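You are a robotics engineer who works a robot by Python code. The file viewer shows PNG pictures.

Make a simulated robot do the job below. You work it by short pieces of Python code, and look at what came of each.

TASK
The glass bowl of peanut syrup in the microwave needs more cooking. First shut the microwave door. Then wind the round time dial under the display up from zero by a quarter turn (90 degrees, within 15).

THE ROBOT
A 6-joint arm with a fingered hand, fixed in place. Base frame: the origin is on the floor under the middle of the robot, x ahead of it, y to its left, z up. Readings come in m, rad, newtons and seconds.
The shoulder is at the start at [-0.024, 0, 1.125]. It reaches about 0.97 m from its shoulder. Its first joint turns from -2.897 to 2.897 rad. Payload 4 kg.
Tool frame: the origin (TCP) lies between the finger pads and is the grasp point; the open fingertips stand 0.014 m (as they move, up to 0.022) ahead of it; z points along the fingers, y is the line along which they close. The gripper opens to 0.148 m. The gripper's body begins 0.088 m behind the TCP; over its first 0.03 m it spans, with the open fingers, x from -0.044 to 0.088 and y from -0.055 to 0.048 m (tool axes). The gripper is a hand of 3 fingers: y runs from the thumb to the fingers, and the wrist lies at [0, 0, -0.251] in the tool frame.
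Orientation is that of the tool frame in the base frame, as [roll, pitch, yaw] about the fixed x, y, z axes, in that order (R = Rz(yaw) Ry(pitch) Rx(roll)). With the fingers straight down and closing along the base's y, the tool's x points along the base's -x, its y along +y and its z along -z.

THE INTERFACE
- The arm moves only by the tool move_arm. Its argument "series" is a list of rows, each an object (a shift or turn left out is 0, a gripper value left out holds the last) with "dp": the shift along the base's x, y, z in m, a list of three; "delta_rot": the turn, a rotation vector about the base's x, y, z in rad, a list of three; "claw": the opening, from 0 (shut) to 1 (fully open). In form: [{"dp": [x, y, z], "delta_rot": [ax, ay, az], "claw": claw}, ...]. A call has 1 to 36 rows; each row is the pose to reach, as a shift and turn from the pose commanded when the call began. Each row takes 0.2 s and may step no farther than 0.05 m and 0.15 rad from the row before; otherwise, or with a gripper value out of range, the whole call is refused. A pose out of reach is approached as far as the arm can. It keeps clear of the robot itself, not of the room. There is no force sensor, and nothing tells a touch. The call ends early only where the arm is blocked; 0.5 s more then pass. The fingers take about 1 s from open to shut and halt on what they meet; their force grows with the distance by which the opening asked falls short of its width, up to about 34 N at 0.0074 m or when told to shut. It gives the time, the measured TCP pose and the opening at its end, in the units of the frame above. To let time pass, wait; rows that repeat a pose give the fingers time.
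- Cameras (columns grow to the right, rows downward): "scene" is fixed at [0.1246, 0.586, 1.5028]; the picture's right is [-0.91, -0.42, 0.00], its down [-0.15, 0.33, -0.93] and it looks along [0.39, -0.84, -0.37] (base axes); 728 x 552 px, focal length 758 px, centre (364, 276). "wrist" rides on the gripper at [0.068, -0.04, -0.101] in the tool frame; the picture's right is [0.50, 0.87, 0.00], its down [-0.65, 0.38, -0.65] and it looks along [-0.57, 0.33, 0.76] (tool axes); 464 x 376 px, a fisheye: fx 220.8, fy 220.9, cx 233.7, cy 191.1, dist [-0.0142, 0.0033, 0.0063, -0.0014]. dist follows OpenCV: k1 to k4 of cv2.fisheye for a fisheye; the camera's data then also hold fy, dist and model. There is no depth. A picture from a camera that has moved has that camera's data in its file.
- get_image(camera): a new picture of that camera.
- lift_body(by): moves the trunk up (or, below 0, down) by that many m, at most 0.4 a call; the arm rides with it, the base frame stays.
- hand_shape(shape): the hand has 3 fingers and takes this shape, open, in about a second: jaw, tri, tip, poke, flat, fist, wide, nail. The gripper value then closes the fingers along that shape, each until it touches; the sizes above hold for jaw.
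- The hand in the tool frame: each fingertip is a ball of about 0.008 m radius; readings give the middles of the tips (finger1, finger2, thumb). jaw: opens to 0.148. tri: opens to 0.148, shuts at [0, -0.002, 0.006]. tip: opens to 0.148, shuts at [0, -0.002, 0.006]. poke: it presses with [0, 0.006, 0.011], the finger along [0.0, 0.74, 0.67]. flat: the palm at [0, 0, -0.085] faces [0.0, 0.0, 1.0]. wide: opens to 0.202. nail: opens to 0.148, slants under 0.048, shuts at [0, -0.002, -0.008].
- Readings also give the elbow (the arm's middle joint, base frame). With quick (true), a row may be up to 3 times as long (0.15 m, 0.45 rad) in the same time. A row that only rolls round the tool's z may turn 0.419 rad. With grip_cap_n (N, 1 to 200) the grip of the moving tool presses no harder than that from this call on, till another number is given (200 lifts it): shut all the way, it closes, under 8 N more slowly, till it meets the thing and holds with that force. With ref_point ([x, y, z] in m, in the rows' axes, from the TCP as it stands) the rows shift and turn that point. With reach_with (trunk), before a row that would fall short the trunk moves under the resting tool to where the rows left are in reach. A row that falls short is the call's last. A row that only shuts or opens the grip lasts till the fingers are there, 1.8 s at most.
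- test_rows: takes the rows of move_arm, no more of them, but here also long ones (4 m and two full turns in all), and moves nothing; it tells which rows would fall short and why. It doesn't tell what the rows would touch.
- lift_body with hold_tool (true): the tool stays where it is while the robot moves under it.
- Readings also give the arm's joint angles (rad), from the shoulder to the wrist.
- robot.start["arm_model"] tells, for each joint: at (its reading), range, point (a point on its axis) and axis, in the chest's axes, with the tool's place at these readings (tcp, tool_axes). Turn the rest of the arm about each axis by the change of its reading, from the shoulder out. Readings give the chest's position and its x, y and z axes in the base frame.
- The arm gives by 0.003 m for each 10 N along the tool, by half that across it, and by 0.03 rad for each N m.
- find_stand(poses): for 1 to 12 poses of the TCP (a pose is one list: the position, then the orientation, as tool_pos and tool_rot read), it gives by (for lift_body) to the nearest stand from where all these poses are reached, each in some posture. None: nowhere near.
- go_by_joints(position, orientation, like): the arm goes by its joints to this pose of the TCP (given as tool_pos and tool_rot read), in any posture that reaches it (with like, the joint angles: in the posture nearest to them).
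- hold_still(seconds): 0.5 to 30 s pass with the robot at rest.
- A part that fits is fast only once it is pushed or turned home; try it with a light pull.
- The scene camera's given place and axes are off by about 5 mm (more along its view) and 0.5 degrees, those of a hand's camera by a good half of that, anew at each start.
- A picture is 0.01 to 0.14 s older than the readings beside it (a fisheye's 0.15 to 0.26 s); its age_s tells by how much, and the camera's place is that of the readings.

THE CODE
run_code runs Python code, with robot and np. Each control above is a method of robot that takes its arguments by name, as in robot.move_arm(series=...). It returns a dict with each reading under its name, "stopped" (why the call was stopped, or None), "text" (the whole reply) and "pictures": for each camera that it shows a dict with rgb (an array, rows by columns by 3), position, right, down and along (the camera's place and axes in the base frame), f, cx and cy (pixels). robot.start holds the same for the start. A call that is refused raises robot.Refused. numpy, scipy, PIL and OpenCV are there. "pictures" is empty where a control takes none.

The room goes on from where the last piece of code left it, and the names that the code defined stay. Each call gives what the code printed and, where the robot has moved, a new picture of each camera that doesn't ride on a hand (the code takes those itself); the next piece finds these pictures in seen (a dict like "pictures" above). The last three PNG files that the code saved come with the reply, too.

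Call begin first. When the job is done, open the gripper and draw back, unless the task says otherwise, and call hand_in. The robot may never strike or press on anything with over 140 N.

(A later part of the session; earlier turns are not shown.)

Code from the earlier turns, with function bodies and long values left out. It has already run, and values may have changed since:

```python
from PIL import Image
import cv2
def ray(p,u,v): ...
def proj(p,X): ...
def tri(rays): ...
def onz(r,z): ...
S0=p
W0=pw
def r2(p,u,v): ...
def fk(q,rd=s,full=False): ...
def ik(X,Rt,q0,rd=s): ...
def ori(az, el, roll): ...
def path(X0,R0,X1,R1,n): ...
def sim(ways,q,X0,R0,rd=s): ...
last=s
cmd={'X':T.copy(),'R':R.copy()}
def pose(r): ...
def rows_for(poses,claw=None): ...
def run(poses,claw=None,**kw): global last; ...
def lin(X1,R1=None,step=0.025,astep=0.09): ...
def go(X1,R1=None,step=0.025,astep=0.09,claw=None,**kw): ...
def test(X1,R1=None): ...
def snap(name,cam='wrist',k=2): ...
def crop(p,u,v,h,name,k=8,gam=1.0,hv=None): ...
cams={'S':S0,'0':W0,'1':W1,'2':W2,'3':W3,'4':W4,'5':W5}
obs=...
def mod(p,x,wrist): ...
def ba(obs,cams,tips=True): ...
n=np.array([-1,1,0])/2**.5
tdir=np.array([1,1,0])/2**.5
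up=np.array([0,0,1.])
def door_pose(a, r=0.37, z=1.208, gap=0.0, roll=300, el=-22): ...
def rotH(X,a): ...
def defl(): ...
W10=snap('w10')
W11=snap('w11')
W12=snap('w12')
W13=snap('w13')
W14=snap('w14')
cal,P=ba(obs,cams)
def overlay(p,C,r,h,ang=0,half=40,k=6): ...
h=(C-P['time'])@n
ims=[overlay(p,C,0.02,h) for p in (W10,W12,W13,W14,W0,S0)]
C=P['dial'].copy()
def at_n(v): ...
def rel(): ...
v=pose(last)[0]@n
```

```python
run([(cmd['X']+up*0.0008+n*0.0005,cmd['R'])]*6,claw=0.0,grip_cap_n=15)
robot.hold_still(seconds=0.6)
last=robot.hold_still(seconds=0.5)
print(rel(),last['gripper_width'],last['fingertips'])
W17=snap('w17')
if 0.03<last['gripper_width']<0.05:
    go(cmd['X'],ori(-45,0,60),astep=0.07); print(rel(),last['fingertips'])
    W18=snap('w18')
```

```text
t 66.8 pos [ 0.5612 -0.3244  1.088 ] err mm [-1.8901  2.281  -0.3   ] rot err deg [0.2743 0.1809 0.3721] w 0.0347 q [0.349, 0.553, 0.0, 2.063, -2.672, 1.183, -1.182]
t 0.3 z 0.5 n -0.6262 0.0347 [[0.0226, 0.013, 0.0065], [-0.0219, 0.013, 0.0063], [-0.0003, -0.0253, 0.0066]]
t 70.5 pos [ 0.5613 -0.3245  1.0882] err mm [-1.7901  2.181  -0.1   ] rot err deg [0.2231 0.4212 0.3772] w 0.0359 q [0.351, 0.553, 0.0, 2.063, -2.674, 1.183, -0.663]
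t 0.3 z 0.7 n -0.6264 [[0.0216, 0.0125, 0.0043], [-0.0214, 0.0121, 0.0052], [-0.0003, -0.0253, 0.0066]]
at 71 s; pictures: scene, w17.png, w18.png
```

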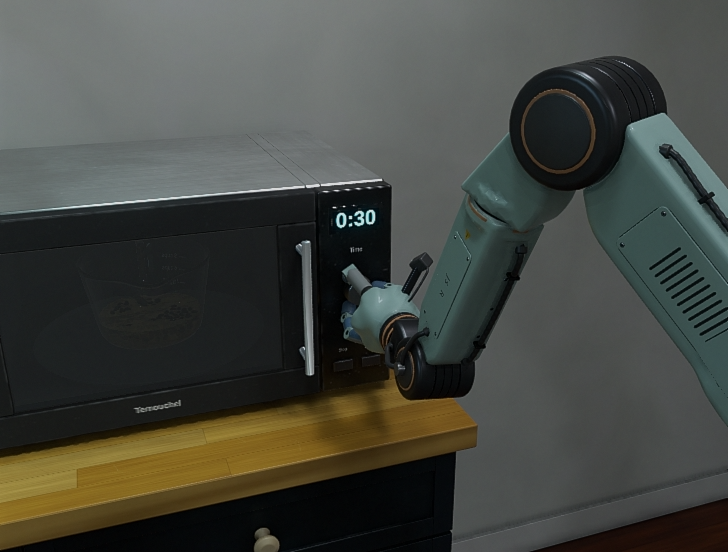

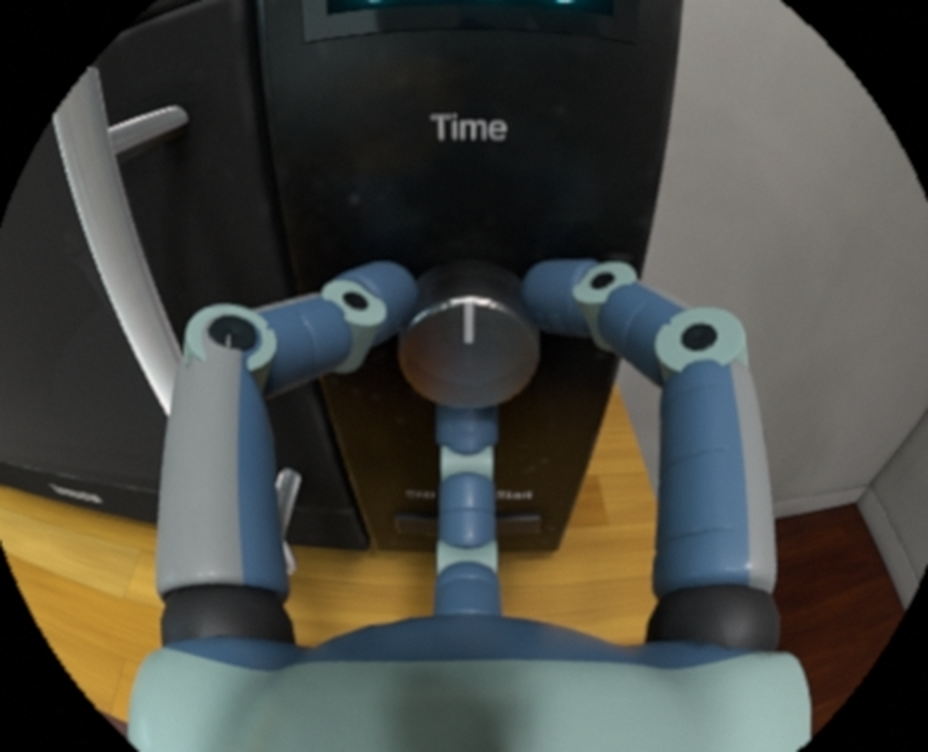

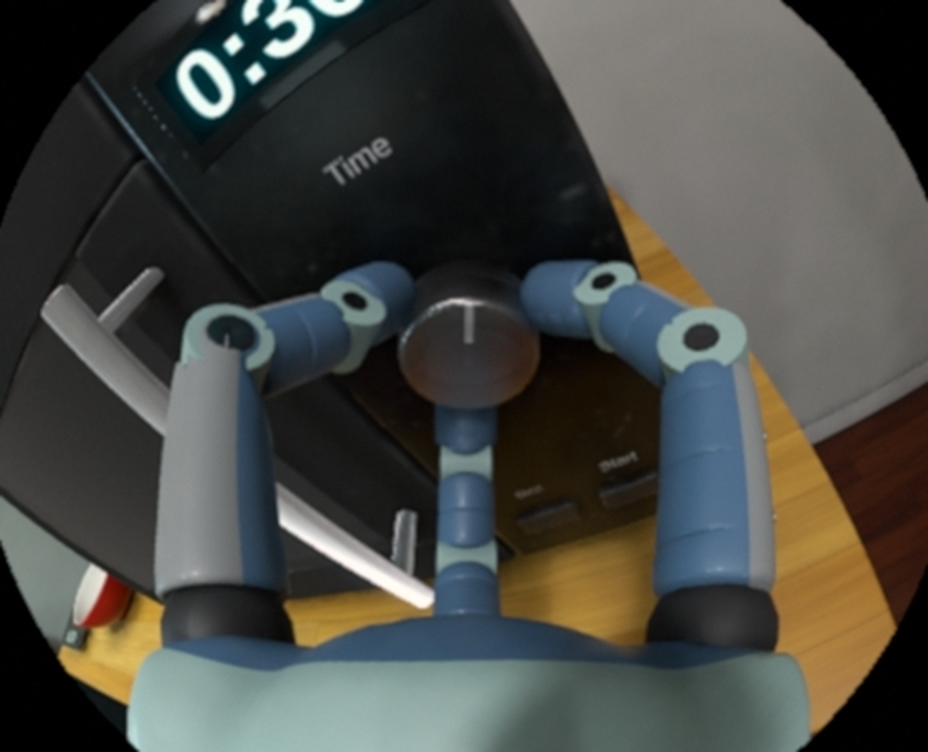

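```python
go(cmd['X'],ori(-45,0,120),astep=0.07); print(rel(),last['fingertips'])
W19=snap('w19')
```

```text
t 74.3 pos [ 0.5614 -0.3242  1.0885] err mm [-1.6901  2.481   0.2   ] rot err deg [-0.2214 -0.2554  0.1601] w 0.0354 q [0.347, 0.56, 0.0, 2.061, -2.669, 1.201, 0.389]
t 0.6 z 1.0 n -0.6262 [[0.0216, 0.0125, 0.0043], [-0.0212, 0.012, 0.0059], [-0.0003, -0.0253, 0.0066]]
at 75 s; pictures: scene, w19.png
```

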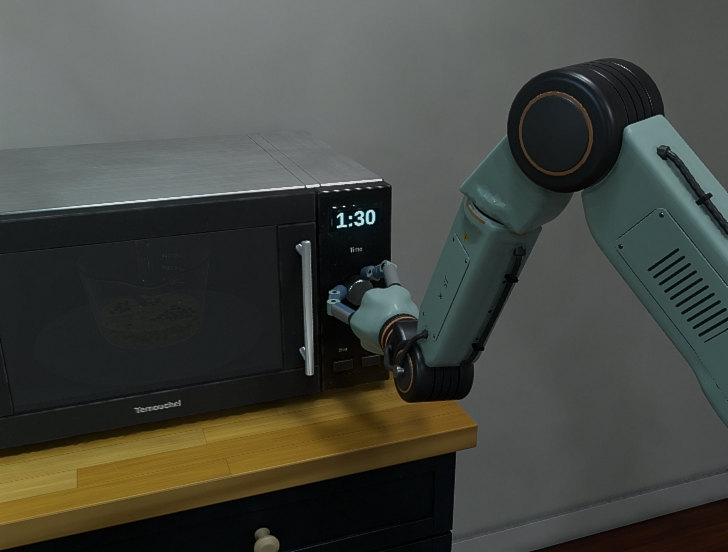

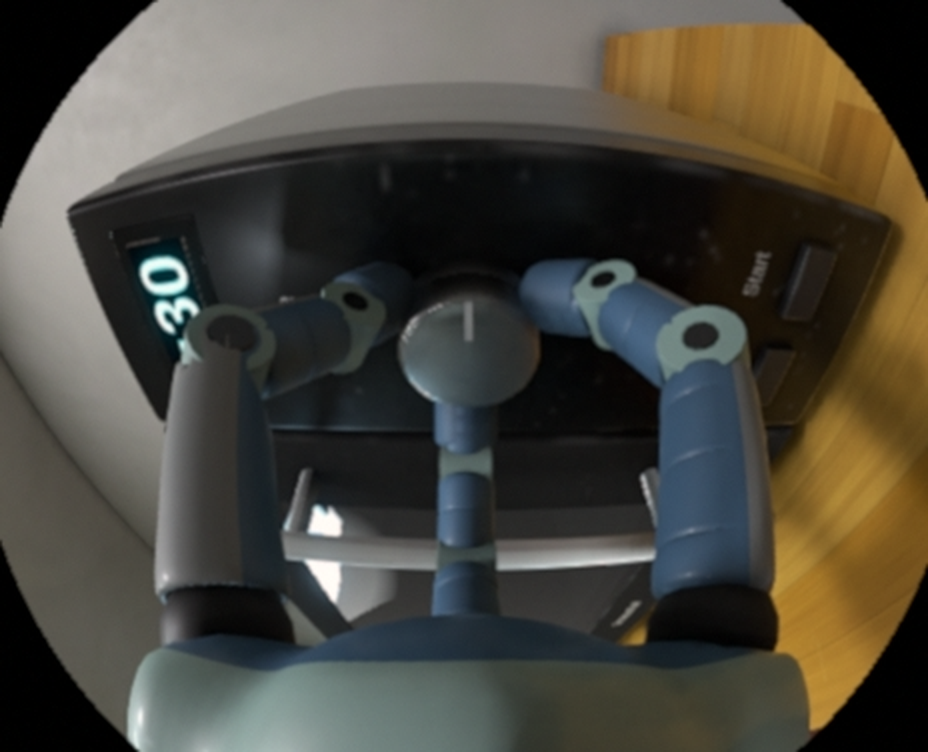

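```python
run([(cmd['X'],cmd['R'])]*6,claw=0.42)
print(last['fingertips'])
if last['gripper_width']>0.055:
    go(cmd['X']+n*0.03,step=0.008)
    go(cmd['X']+n*0.05,step=0.015)
W20=snap('w20')
ims=[overlay(W20,C,0.02,h,ang=90)]
Image.fromarray(np.hstack(ims)).save('ov.png')
```

```text
t 76.9 pos [ 0.5621 -0.3243  1.0892] err mm [-0.9901  2.381   0.9   ] rot err deg [-0.3492 -0.059   0.2467] w 0.0614 q [0.346, 0.56, 0.0, 2.061, -2.669, 1.201, 0.386]
[[0.0343, 0.0197, 0.0058], [-0.0342, 0.0197, 0.0056], [0.0, -0.0394, 0.0061]]
t 78.2 pos [ 0.5398 -0.3021  1.0877] err mm [-2.0769  3.3678 -0.6   ] rot err deg [-0.3434 -0.1346  0.218 ] w 0.0614 q [0.314, 0.524, 0.0, 2.157, -2.648, 1.26, 0.401]
t 79.4 pos [ 0.5057 -0.2696  1.0889] err mm [-0.8216  0.5125  0.6   ] rot err deg [-0.1978 -0.0693  0.3609] w 0.0614 q [0.255, 0.471, 0.0, 2.295, -2.599, 1.346, 0.424]
at 80 s; pictures: scene, w20.png, ov.png
```

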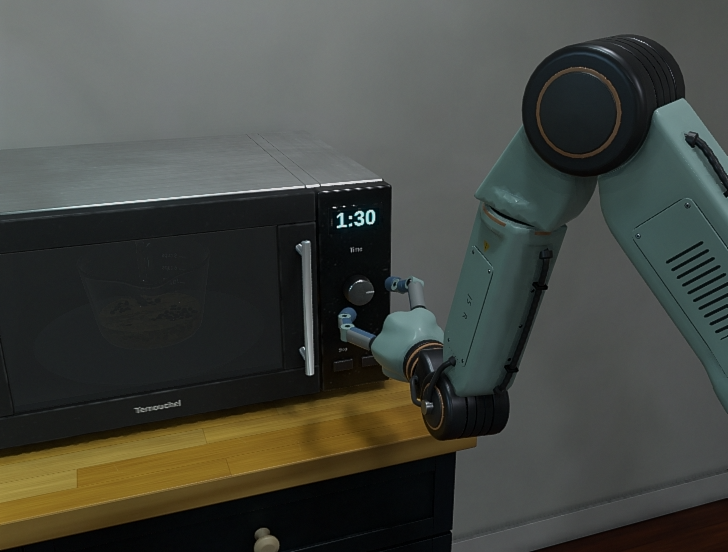

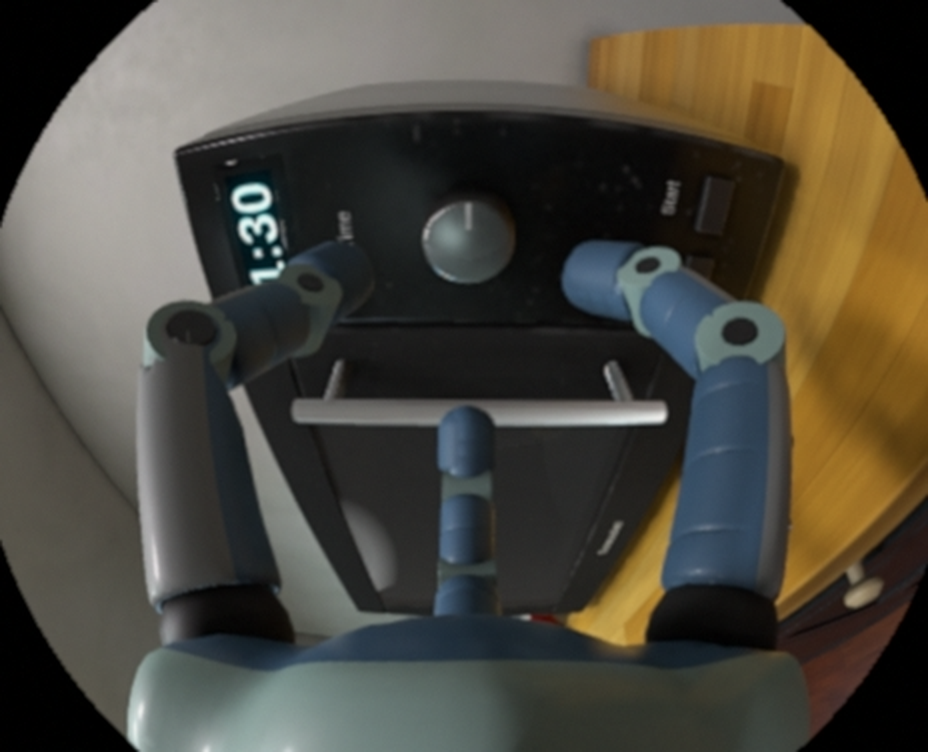

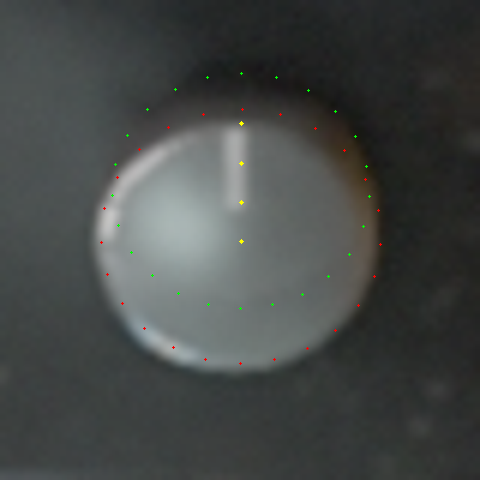

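```python
X,o=np.array([0.43,-0.20,1.20]),ori(-45,-45,160)
sim([(X,o)],np.array(last['joint angles']),cmd['X'],cmd['R'],last)
t=robot.test_rows(series=rows_for(lin(X,o)))['text'];print(t)
if t.startswith('every row'):
    go(X,o)
    run([(cmd['X'],cmd['R'])]*6,claw=1.0)
robot.hold_still(seconds=3)
W21=snap('w21')
S1=robot.get_image(camera='scene')['pictures']['scene']
crop(S1,320,290,110,'sc',k=4,gam=0.6,hv=125)
```

```text
[ 0.481  -0.2467  1.1255] [ 0.1898  0.1679  0.      2.3268 -2.3048  0.9121  0.3667] 0.0 elbow [ 0.1221 -0.0196  1.4713] wrist [ 0.321  -0.0647  1.1897]
[ 0.4555 -0.2234  1.1628] [ 0.1855 -0.0643  0.      2.2531 -1.7279  0.563  -0.0264] 0.0 elbow [ 0.04   -0.0033  1.4957] wrist [ 0.3135 -0.0594  1.2884]
[ 0.43 -0.2   1.2 ] [ 0.2482 -0.2007  0.      2.1154 -0.7519  0.521  -0.8156] 0.0 elbow [-0.0096  0.0085  1.5007] wrist [ 0.3046 -0.0747  1.3773]

every row is in reach
fingertips at the last pose, as now bent (base frame): [[0.418, -0.177, 1.168], [0.466, -0.192, 1.214], [0.413, -0.233, 1.205]]
t 82.7 pos [ 0.4292 -0.1982  1.2006] err mm [-0.8  1.8  0.6] rot err deg [-0.4809 -0.522  -0.0154] w 0.0614 q [0.241, -0.204, 0.0, 2.128, -0.789, 0.513, -0.777]
t 84.8 pos [ 0.4286 -0.1961  1.1994] err mm [-1.4  3.9 -0.6] rot err deg [-0.4464 -0.4127 -0.0151] w 0.1473 q [0.237, -0.206, 0.0, 2.129, -0.791, 0.515, -0.773]
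sc origin 210 165 k 4
at 88 s; pictures: scene, w21.png, sc.png
```

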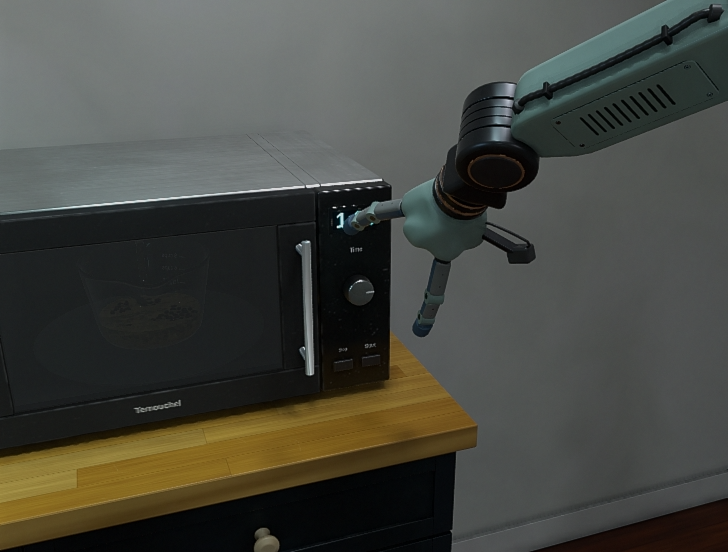

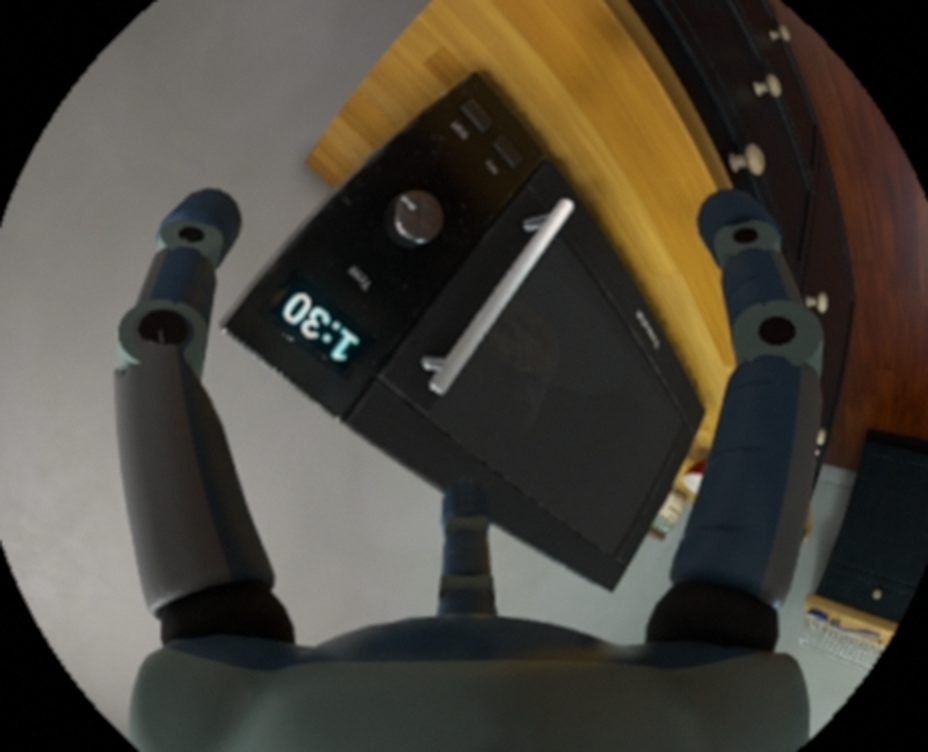

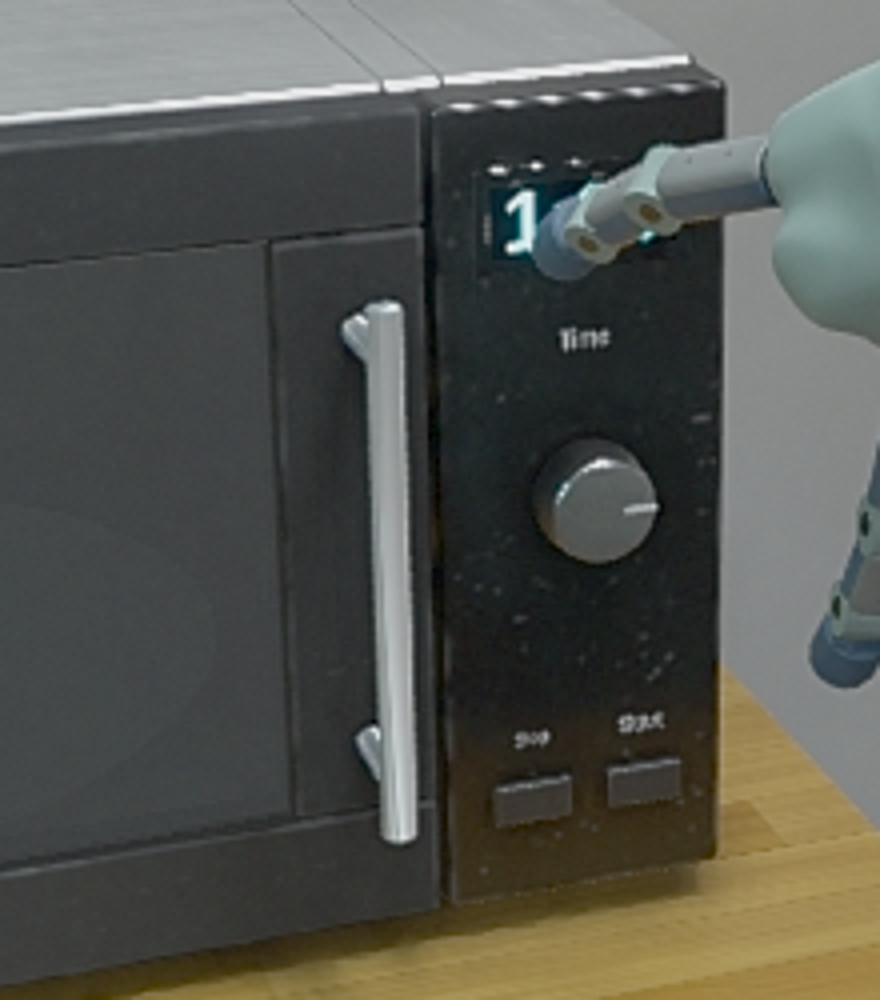

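Request:
hand_in()

```text
Handed in.
```

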